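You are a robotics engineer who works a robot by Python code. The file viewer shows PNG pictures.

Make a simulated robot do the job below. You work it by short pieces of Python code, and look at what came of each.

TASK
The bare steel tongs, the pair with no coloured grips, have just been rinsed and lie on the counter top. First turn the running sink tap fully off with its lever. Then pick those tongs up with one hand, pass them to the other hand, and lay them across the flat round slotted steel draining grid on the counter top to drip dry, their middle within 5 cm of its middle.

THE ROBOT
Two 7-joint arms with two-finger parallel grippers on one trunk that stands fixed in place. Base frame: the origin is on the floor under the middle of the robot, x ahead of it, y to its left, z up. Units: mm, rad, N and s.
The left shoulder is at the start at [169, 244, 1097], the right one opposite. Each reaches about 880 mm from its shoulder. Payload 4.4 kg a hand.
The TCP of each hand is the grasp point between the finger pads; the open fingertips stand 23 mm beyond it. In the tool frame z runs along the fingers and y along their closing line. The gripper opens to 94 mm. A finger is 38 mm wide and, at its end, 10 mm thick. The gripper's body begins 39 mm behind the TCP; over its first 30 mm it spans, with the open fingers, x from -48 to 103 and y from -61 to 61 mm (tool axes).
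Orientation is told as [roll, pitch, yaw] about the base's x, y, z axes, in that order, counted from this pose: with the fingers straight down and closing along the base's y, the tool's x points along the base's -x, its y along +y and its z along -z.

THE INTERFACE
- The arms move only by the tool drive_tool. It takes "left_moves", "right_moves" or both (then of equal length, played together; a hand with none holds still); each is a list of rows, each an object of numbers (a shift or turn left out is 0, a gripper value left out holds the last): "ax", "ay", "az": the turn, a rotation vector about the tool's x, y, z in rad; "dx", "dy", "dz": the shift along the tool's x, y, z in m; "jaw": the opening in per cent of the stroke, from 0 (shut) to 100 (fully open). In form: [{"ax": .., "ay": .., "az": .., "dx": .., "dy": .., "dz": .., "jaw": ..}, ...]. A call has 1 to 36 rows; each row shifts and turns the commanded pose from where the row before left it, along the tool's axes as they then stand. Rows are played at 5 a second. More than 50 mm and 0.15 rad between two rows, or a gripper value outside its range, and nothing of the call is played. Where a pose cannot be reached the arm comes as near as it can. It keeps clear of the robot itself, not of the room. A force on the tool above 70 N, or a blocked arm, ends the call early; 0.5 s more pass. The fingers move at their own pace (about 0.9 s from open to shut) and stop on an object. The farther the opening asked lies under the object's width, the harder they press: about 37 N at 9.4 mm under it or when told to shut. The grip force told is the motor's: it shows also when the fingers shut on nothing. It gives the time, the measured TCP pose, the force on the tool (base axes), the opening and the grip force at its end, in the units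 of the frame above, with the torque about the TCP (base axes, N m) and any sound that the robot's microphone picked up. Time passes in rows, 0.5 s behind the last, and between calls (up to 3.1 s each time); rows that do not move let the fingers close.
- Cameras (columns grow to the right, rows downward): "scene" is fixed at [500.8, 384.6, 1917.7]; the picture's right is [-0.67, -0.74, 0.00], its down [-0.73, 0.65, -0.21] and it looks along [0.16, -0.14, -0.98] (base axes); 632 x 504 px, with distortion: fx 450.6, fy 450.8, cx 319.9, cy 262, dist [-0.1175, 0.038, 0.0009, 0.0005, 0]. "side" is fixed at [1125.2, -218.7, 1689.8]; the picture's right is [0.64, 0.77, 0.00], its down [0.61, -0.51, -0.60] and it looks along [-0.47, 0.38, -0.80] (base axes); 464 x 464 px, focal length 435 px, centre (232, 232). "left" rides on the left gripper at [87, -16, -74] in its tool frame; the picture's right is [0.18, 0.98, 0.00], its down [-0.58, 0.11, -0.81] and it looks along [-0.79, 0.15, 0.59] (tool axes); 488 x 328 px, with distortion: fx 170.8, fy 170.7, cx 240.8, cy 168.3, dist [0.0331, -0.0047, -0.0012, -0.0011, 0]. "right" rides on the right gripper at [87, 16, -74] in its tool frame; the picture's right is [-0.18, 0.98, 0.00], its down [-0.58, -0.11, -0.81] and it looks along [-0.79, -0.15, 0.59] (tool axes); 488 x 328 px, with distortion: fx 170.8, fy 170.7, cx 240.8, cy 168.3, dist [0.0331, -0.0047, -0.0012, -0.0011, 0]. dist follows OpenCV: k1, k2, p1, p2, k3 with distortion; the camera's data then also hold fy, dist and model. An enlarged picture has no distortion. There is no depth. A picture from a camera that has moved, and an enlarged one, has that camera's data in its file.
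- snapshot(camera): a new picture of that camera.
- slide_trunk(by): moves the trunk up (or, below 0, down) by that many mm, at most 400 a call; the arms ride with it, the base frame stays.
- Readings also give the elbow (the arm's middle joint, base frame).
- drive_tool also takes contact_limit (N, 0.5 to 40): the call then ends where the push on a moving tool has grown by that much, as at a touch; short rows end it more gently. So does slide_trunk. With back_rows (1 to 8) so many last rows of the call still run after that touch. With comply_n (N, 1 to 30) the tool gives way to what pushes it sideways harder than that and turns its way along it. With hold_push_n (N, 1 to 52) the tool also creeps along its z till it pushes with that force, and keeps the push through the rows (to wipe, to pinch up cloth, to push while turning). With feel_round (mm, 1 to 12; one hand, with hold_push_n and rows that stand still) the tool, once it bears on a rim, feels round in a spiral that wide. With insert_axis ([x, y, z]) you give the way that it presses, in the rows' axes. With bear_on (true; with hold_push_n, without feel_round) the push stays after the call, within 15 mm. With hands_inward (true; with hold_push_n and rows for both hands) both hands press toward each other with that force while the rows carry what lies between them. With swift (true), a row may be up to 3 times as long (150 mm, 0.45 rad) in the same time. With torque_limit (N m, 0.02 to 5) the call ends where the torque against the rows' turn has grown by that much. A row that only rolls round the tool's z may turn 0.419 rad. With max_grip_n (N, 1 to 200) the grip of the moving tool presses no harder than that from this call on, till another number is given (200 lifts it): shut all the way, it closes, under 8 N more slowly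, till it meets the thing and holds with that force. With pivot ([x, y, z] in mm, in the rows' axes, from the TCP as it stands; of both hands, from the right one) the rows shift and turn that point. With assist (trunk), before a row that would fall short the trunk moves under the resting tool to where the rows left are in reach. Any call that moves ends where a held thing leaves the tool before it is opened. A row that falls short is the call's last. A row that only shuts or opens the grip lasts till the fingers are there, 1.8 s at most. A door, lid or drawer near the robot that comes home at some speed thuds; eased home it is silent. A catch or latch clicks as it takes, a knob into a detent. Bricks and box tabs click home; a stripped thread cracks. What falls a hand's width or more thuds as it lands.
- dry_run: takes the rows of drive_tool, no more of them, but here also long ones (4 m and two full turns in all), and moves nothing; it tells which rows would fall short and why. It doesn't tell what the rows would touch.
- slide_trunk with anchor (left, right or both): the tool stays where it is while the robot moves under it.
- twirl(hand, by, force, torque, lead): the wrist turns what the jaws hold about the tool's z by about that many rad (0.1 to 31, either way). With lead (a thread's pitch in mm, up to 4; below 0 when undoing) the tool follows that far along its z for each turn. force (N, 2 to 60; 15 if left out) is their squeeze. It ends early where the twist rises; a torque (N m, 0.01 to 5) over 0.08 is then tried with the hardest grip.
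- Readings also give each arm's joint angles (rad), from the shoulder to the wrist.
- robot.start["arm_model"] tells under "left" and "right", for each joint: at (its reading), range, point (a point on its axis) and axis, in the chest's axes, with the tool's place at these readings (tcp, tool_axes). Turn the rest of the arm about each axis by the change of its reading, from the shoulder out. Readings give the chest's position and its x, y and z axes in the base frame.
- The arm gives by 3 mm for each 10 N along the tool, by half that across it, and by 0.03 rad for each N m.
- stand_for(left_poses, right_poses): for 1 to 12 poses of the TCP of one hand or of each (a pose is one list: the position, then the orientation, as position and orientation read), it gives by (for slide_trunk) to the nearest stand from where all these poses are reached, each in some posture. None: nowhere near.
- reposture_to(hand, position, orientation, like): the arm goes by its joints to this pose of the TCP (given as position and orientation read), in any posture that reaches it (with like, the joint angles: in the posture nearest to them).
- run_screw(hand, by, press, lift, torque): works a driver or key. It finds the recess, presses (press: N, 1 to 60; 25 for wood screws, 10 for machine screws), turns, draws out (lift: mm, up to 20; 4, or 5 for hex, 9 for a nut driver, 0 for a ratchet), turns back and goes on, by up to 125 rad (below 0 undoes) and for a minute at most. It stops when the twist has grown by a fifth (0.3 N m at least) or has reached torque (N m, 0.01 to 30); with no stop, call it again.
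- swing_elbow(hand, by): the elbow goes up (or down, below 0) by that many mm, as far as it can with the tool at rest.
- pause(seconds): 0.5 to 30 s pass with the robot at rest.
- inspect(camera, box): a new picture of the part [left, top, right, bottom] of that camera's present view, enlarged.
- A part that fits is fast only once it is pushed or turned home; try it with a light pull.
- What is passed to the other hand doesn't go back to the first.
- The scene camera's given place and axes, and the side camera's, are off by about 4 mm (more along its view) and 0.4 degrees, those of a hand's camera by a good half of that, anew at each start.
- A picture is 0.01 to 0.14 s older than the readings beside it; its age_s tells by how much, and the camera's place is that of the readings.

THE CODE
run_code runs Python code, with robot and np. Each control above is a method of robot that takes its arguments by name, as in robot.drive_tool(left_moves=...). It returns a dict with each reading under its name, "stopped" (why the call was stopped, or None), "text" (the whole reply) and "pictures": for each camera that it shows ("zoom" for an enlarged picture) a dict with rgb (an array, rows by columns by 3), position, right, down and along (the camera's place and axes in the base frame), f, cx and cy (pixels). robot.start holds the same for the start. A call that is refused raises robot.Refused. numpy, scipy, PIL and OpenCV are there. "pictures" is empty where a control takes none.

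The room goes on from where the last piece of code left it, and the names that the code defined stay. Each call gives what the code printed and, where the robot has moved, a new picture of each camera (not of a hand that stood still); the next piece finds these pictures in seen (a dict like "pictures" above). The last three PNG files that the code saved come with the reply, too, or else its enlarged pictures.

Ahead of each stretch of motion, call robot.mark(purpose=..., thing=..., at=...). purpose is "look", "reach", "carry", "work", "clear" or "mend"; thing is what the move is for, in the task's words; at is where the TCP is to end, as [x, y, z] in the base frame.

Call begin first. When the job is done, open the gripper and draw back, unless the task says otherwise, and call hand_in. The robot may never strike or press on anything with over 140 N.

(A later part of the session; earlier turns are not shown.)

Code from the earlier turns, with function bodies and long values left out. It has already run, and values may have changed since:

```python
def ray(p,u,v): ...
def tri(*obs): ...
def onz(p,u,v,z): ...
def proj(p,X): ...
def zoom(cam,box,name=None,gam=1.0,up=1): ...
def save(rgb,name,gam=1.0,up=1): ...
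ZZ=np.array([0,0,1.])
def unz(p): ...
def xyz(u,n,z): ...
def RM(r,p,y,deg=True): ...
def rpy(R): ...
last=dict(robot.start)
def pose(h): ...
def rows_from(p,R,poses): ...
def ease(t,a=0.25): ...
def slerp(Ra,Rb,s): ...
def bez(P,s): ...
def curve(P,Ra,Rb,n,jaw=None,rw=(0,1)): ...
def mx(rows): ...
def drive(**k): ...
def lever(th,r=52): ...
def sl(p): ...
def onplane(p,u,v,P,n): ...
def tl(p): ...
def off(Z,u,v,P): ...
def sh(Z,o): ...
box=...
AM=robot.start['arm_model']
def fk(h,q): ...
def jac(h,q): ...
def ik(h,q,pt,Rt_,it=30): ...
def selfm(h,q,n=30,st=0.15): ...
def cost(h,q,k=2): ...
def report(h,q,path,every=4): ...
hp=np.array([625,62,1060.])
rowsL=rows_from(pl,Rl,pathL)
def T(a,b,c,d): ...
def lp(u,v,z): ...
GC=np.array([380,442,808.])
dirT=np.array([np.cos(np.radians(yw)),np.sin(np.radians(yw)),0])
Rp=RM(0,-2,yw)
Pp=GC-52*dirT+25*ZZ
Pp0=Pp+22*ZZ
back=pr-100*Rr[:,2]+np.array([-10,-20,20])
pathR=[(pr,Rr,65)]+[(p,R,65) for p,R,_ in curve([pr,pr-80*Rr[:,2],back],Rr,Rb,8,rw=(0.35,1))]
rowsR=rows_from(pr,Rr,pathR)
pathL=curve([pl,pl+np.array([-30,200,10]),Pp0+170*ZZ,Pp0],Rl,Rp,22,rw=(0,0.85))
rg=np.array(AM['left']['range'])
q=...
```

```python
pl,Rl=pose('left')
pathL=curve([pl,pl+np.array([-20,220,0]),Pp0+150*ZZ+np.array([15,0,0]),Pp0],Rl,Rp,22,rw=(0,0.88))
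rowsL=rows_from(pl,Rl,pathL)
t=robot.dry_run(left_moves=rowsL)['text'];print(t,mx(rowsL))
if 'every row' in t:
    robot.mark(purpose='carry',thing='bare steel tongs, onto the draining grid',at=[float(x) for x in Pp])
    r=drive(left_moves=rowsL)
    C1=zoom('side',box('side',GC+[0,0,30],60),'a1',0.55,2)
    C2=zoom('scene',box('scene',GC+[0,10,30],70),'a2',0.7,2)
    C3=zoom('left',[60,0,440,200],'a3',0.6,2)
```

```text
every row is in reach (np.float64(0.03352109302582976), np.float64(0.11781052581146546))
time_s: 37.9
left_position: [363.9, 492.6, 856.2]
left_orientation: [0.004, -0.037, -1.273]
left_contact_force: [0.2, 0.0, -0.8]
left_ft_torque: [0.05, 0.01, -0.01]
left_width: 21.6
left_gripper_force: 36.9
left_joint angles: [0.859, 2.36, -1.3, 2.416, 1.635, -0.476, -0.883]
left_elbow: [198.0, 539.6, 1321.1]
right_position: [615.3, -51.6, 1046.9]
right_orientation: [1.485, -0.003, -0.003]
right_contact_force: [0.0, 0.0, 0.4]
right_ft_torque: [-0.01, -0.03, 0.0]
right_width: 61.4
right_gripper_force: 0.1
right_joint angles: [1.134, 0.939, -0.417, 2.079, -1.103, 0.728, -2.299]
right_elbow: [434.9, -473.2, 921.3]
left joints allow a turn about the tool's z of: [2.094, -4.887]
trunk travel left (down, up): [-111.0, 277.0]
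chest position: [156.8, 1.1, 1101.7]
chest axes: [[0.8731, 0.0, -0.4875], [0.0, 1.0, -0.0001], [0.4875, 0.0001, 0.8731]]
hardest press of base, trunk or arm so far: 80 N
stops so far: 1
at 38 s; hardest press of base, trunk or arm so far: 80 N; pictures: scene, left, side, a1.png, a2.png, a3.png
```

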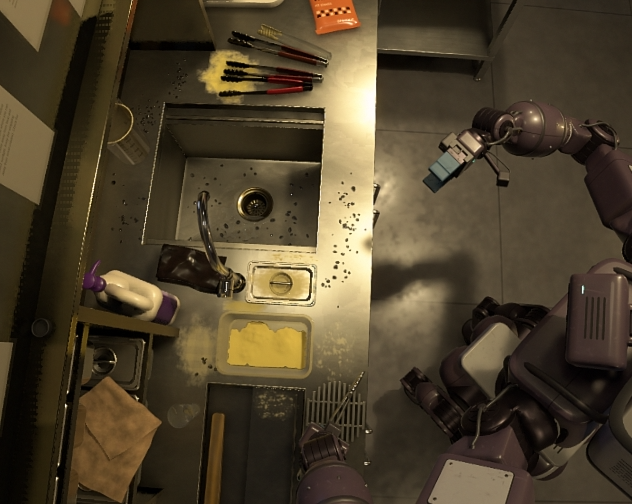

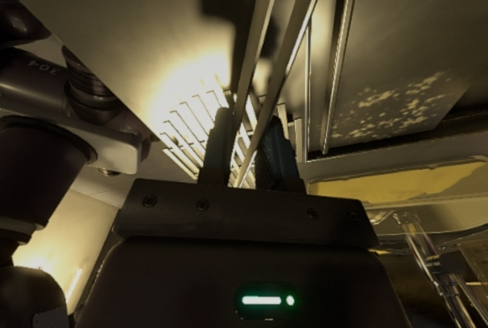

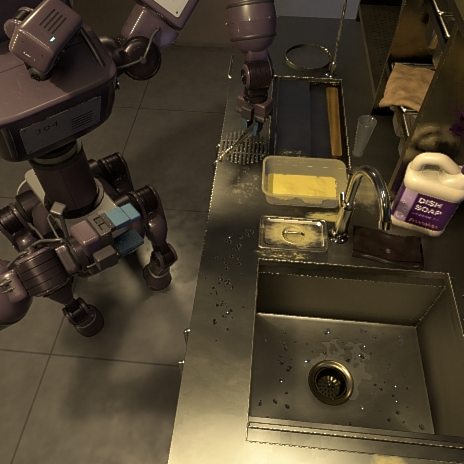

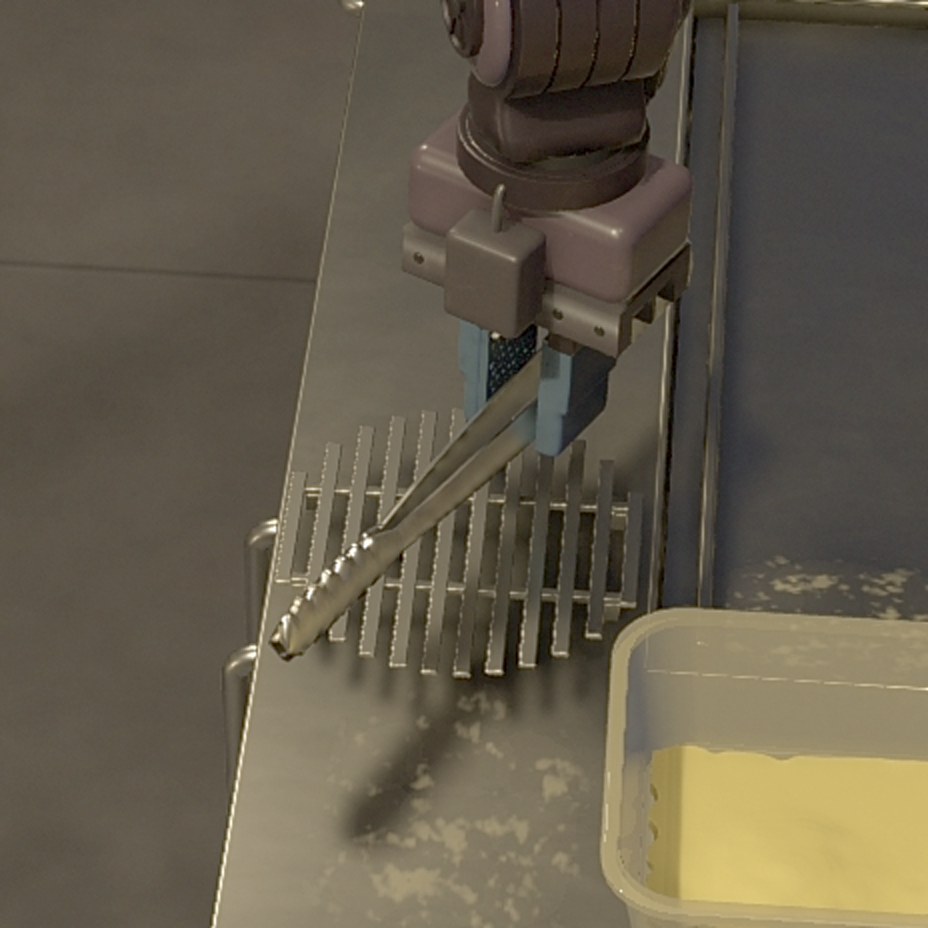

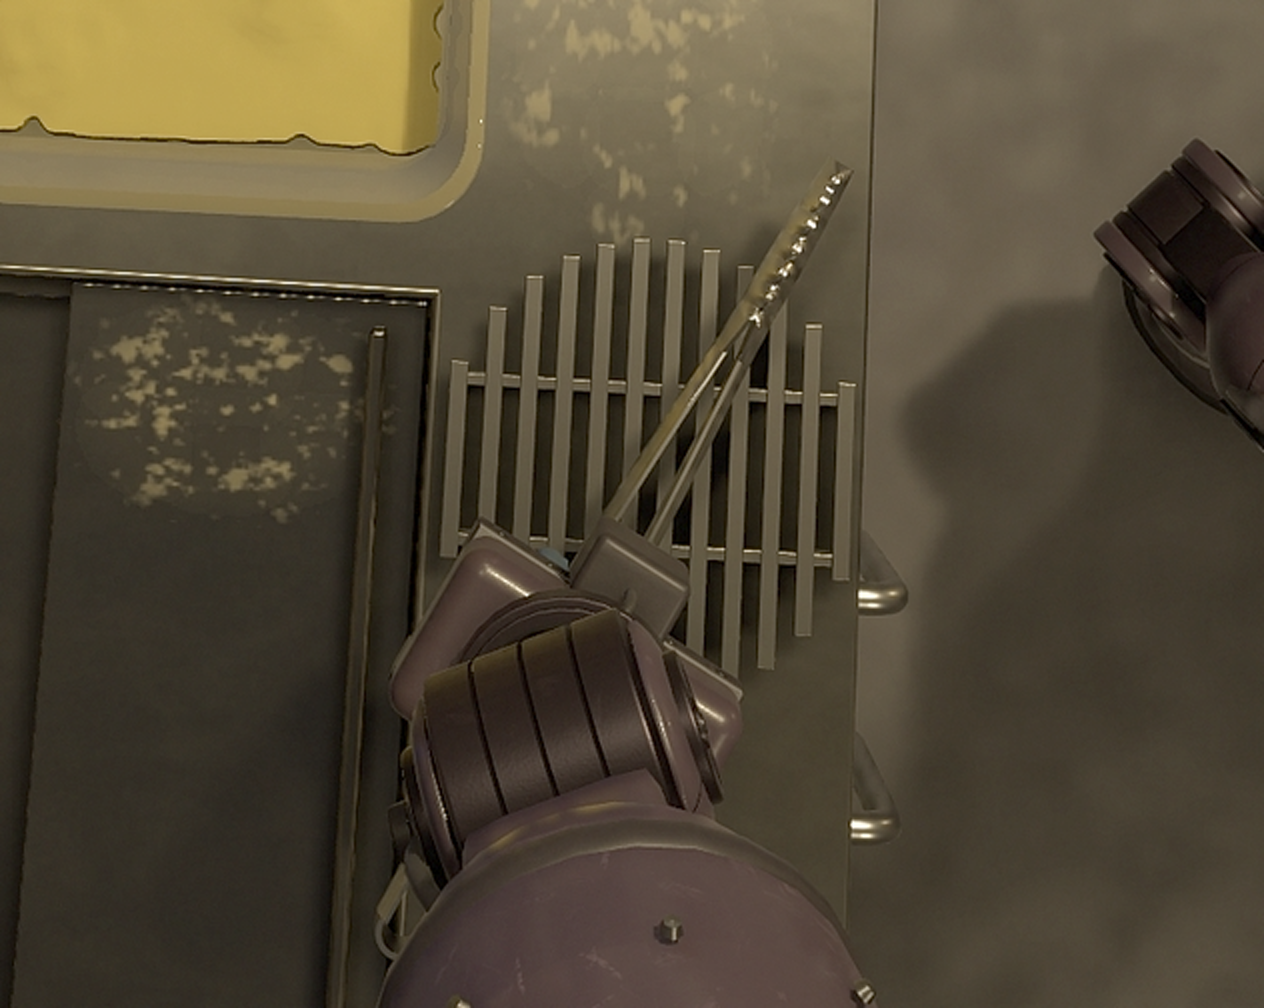

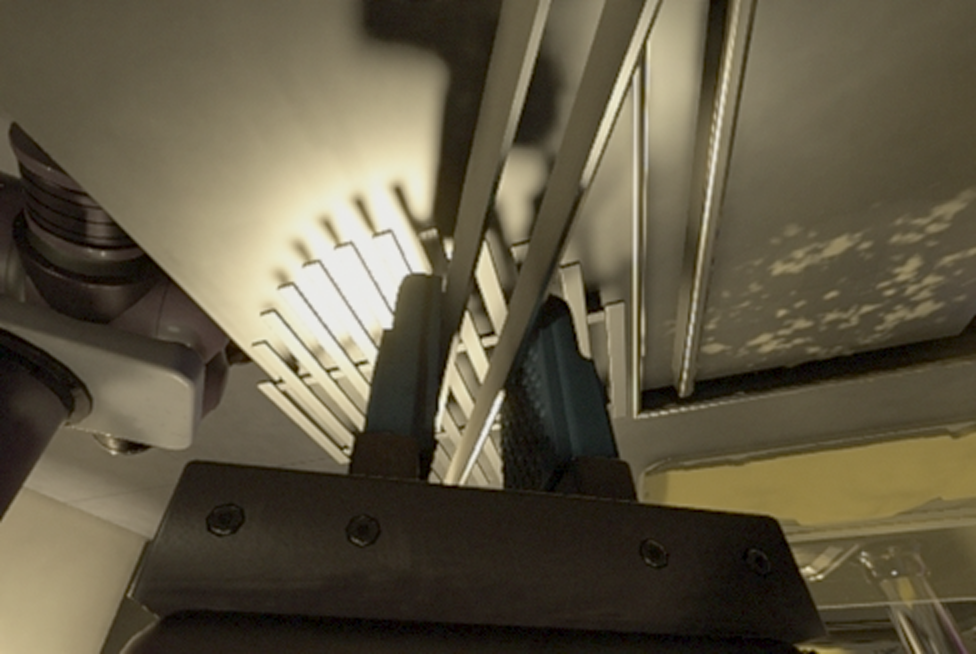

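```python
pl,Rl=pose('left')
GCc=np.array([377.5,443.8,801.8]);latT=np.cross(ZZ,dirT)
def gl(X): return np.array([(X-GCc)@dirT,(X-GCc)@latT,X[2]-GCc[2]])
x=tri((C1,279/2,649/2),(C2,843/2,165/2));print('tip',gl(x[0]),x[1],'kin',gl(pl+Rl@[-177,0,17]))
x=tri((C1,369/2,535/2),(C2,757/2,320/2));print('first scallop top',gl(x[0]),x[1])
print('grid via hand cam',tri((C3,615/2,302/2),(C2,447/2,556/2)),tri((C3,615/2,302/2),(C1,636/2,494/2)))
```

```text
tip [121.195  -2.576  35.177] [0.1, 0.1] kin [126.864   1.524  43.959]
first scallop top [62.82  -1.93  46.611] [0.2, 0.2]
grid via hand cam (array([405.328, 513.791, 815.224]), [1.1, 1.1]) (array([409.039, 509.235, 808.702]), [2.6, 2.6])
at 38 s; hardest press of base, trunk or arm so far: 80 N; pictures: none, as the robot has not moved
```

```python
ds=np.cumsum([4,4,3,2.5]+[1.5]*10)
path=[(pl-d*ZZ+min(1,d/11)*(1.5*latT+1*dirT),Rl) for d in ds]
r=drive(left_moves=rows_from(pl,Rl,path),contact_limit=3)
C1=zoom('side',box('side',GC+[0,0,20],45),'a1',0.55,2)
C3=zoom('left',[60,0,440,200],'a3',0.6,2)
```

```text
time_s: 40.2
left_position: [367.2, 492.2, 837.2]
left_orientation: [0.008, -0.038, -1.274]
left_contact_force: [-0.5, 0.1, 0.1]
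left_ft_torque: [0.07, 0.04, -0.02]
left_width: 21.6
left_gripper_force: 37.1
left_joint angles: [0.831, 2.306, -1.295, 2.4, 1.538, -0.466, -0.791]
left_elbow: [207.7, 552.2, 1302.6]
right_position: [615.3, -51.7, 1046.8]
right_orientation: [1.485, -0.003, -0.003]
right_contact_force: [0.8, -0.1, -0.9]
right_ft_torque: [0.0, -0.01, 0.03]
right_width: 61.4
right_gripper_force: 0.0
right_joint angles: [1.134, 0.939, -0.417, 2.079, -1.103, 0.728, -2.299]
right_elbow: [434.9, -473.2, 921.3]
left joints allow a turn about the tool's z of: [2.094, -3.665]
trunk travel left (down, up): [-112.0, 277.0]
chest position: [156.7, 1.0, 1101.7]
chest axes: [[0.8731, 0.0, -0.4875], [0.0, 1.0, 0.0], [0.4875, 0.0, 0.8731]]
hardest press of base, trunk or arm so far: 80 N
stops so far: 1
stopped in row 9 (left hand): the force on the tool changed by as much as was asked; the commanded pose now lies on the row's line, as far along as the tool got
at 40 s; hardest press of base, trunk or arm so far: 80 N; pictures: scene, left, side, a1.png, a3.png
```

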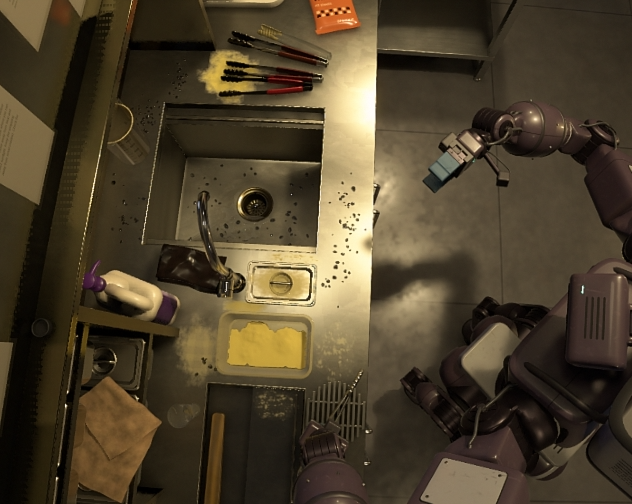

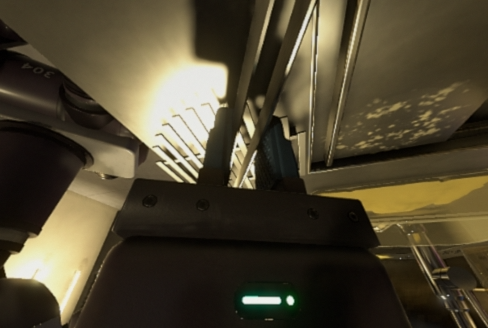

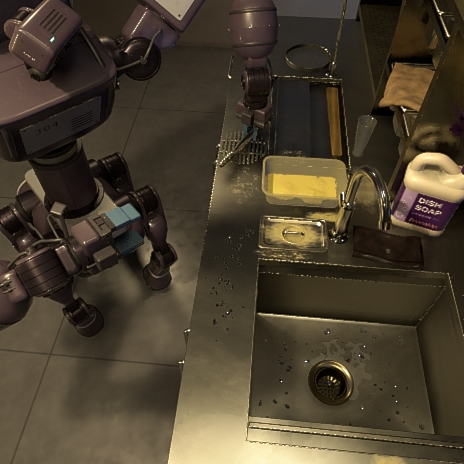

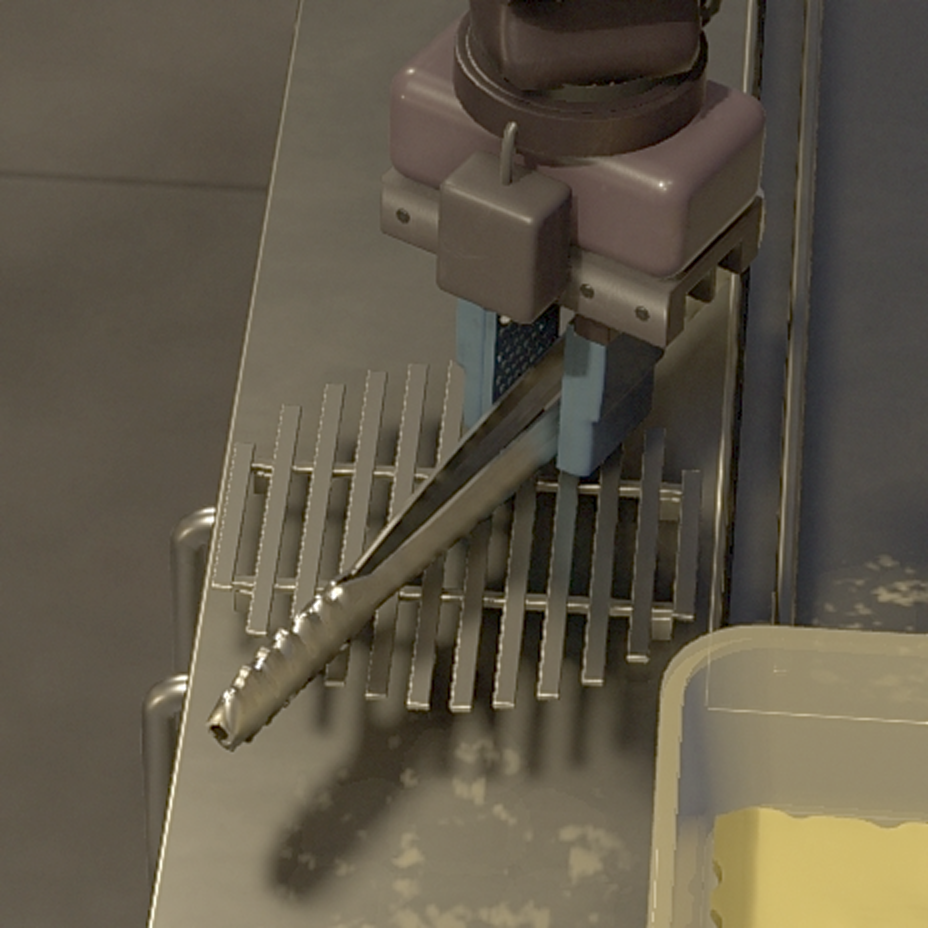

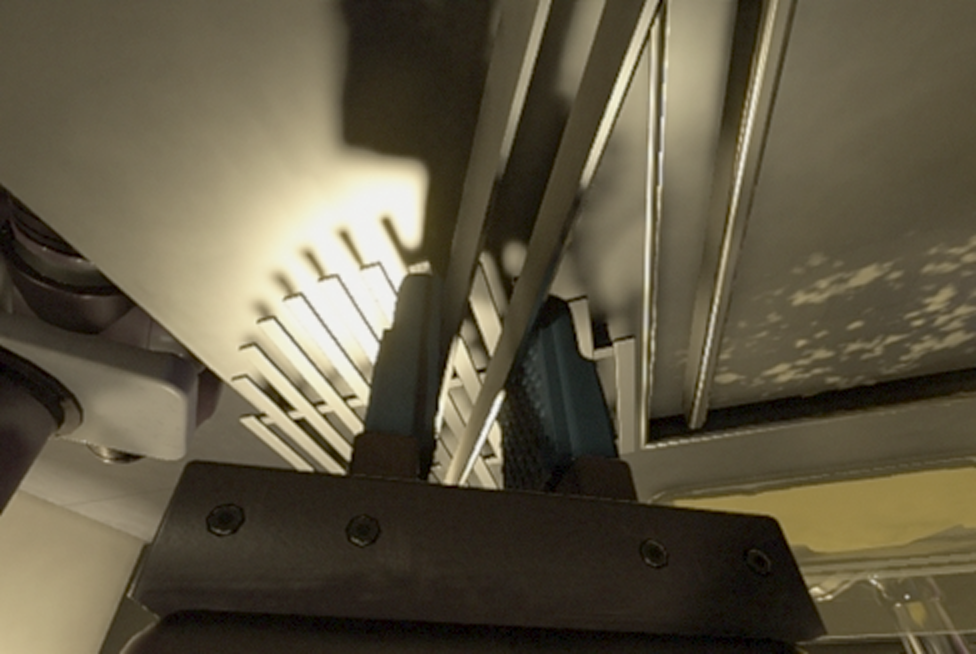

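```python
pl,Rl=pose('left')
up=pl+np.array([45,25,125.])
pathU=curve([pl,pl+85*ZZ,up],Rl,Rl,8,jaw=(62,100))
rowsU=[{'jaw':j} for j in (25,29,33,38,60)]+rows_from(pl,Rl,pathU)
report('left',last['left_joint angles'],pathU,4)
t=robot.dry_run(left_moves=rowsU)['text'];print(t)
if 'every row' in t:
    robot.mark(purpose='clear',thing='bare steel tongs',at=[float(x) for x in up])
    r=drive(left_moves=rowsU)
    C1=zoom('side',box('side',GC+[0,10,10],48),'a1',0.55,2)
    C2=zoom('scene',box('scene',GC+[0,10,10],70),'a2',0.7,2)
    C3=zoom('side',[310,150,420,270],'a3',0.6,2)
```

```text
left 3 minnorm [ 0.95  2.48 -1.26  2.41  1.9  -0.59 -1.1 ] [ 166.  518. 1345.] | mid [ 0.95  2.48 -1.26  2.41  1.9  -0.59 -1.1 ] [ 166.  518. 1345.]
   left 7 minnorm [ 1.06  2.52 -1.17  2.3   2.1  -0.8  -1.24] [ 144.  512. 1348.] | mid [ 1.23  2.48 -1.26  2.3   2.01 -0.9  -1.17] [ 126.  529. 1324.]
every row is in reach
time_s: 45.3
left_position: [412.3, 517.9, 961.9]
left_orientation: [0.005, -0.037, -1.274]
left_contact_force: [0.1, 0.5, 0.8]
left_ft_torque: [0.01, 0.02, -0.02]
left_width: 93.9
left_gripper_force: 0.1
left_joint angles: [1.061, 2.512, -1.175, 2.297, 2.094, -0.805, -1.232]
left_elbow: [146.9, 514.2, 1346.7]
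right_position: [615.3, -51.7, 1046.9]
right_orientation: [1.485, -0.003, -0.003]
right_contact_force: [0.4, -0.4, 0.6]
right_ft_torque: [0.0, 0.04, -0.02]
right_width: 61.4
right_gripper_force: 0.1
right_joint angles: [1.134, 0.939, -0.417, 2.079, -1.103, 0.728, -2.299]
right_elbow: [434.9, -473.2, 921.3]
left joints allow a turn about the tool's z of: [1.92, -4.363]
trunk travel left (down, up): [-112.0, 277.0]
chest position: [156.8, 1.0, 1101.7]
chest axes: [[0.8731, 0.0, -0.4875], [0.0, 1.0, 0.0], [0.4875, 0.0, 0.8731]]
hardest press of base, trunk or arm so far: 80 N
stops so far: 1
at 45 s; hardest press of base, trunk or arm so far: 80 N; pictures: scene, left, side, a1.png, a2.png, a3.png
```

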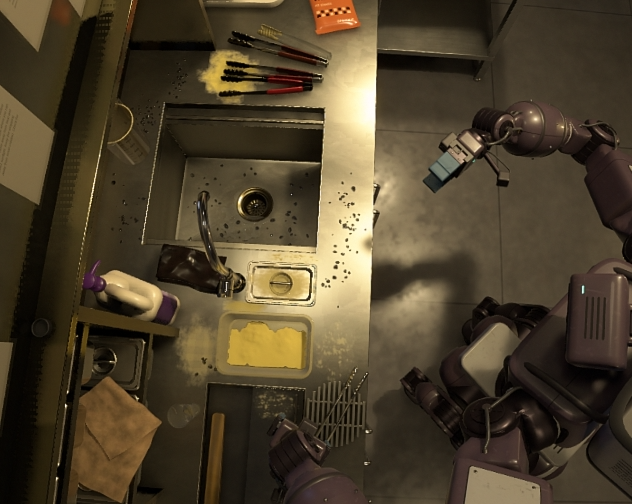

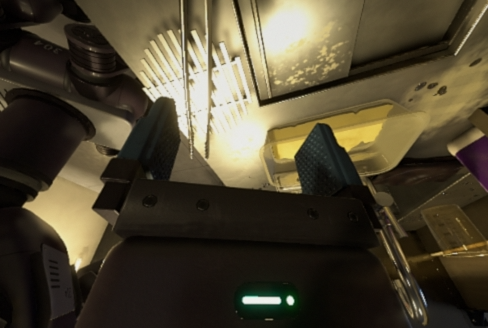

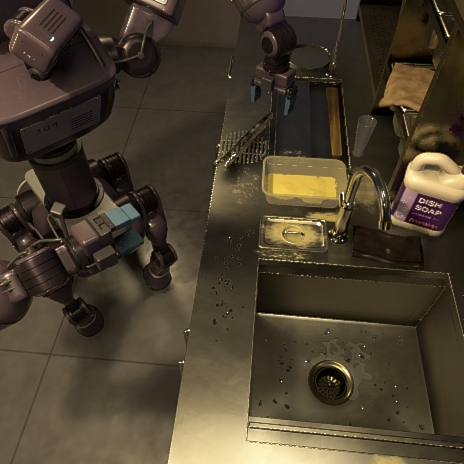

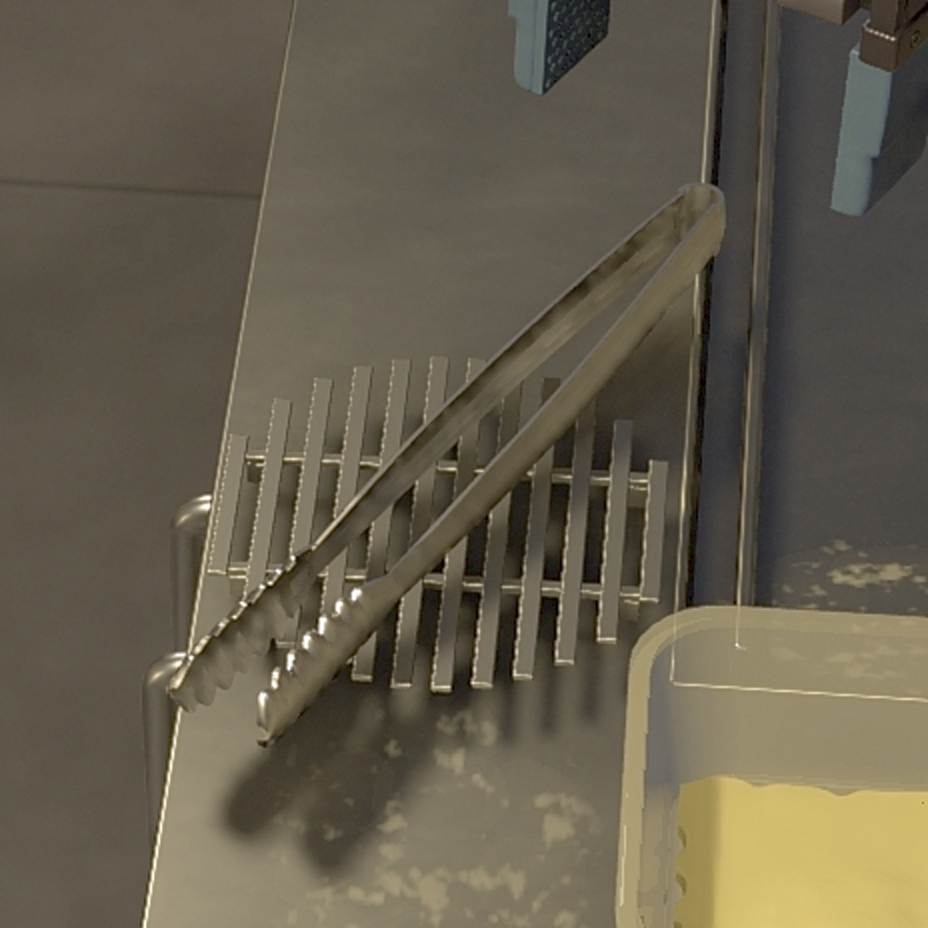

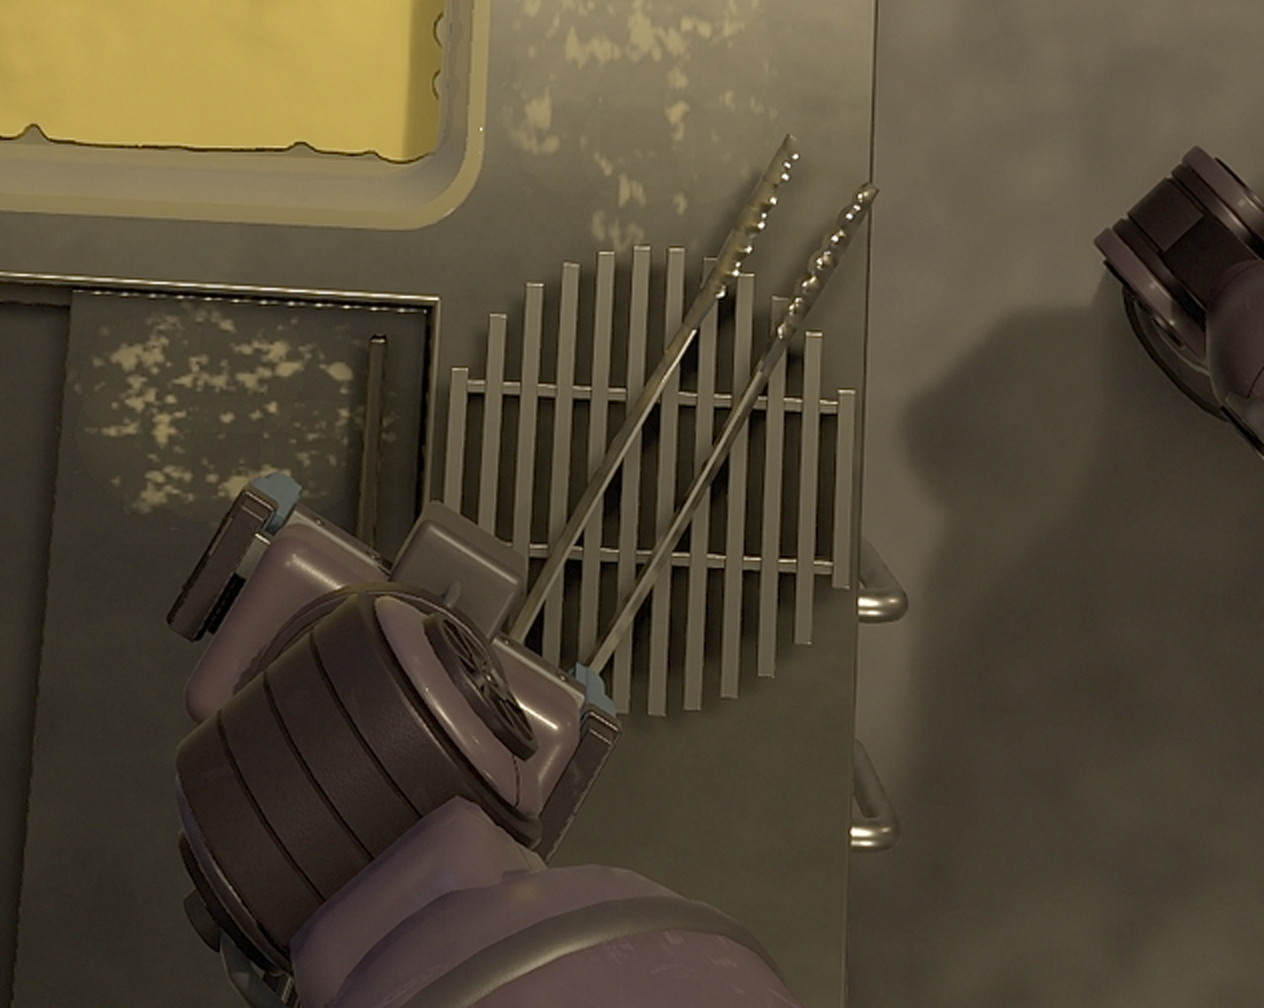

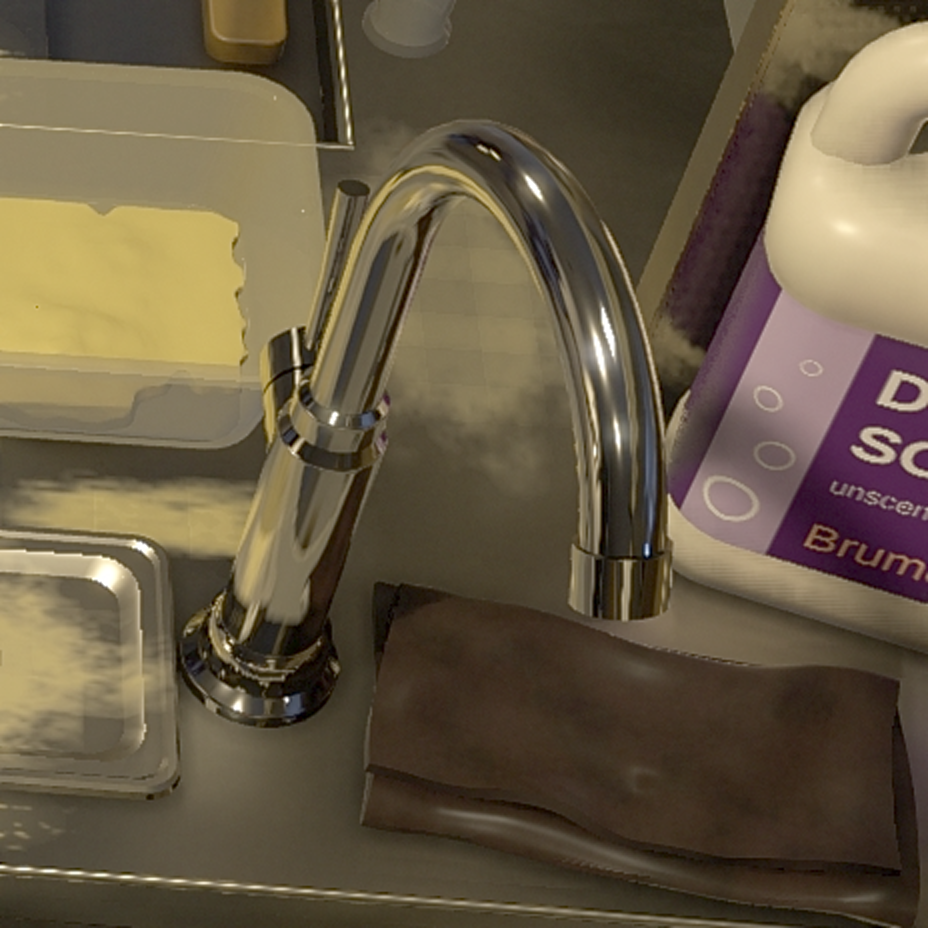

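```python
t1=tri((C1,264/2,738/2),(C2,792/2,135/2));t2=tri((C1,172/2,692/2),(C2,874/2,185/2))
h=onz(C1,706/2,185/2,GCc[2]+18)
mid=((t1[0]+t2[0])/2+h)/2
print(gl(t1[0]),t1[1],gl(t2[0]),t2[1],gl(h),'middle',gl(mid),np.linalg.norm(gl(mid)[:2]))
```

```text
[123.706  16.778  14.863] [0.3, 0.3] [123.72  -15.849  15.97 ] [0.3, 0.3] [-166.024   -3.962   18.   ] middle [-21.156  -1.749  16.708] 21.227705479900116
at 45 s; hardest press of base, trunk or arm so far: 80 N; pictures: none, as the robot has not moved
```

Request:
hand_in()

```text
Handed in.
```

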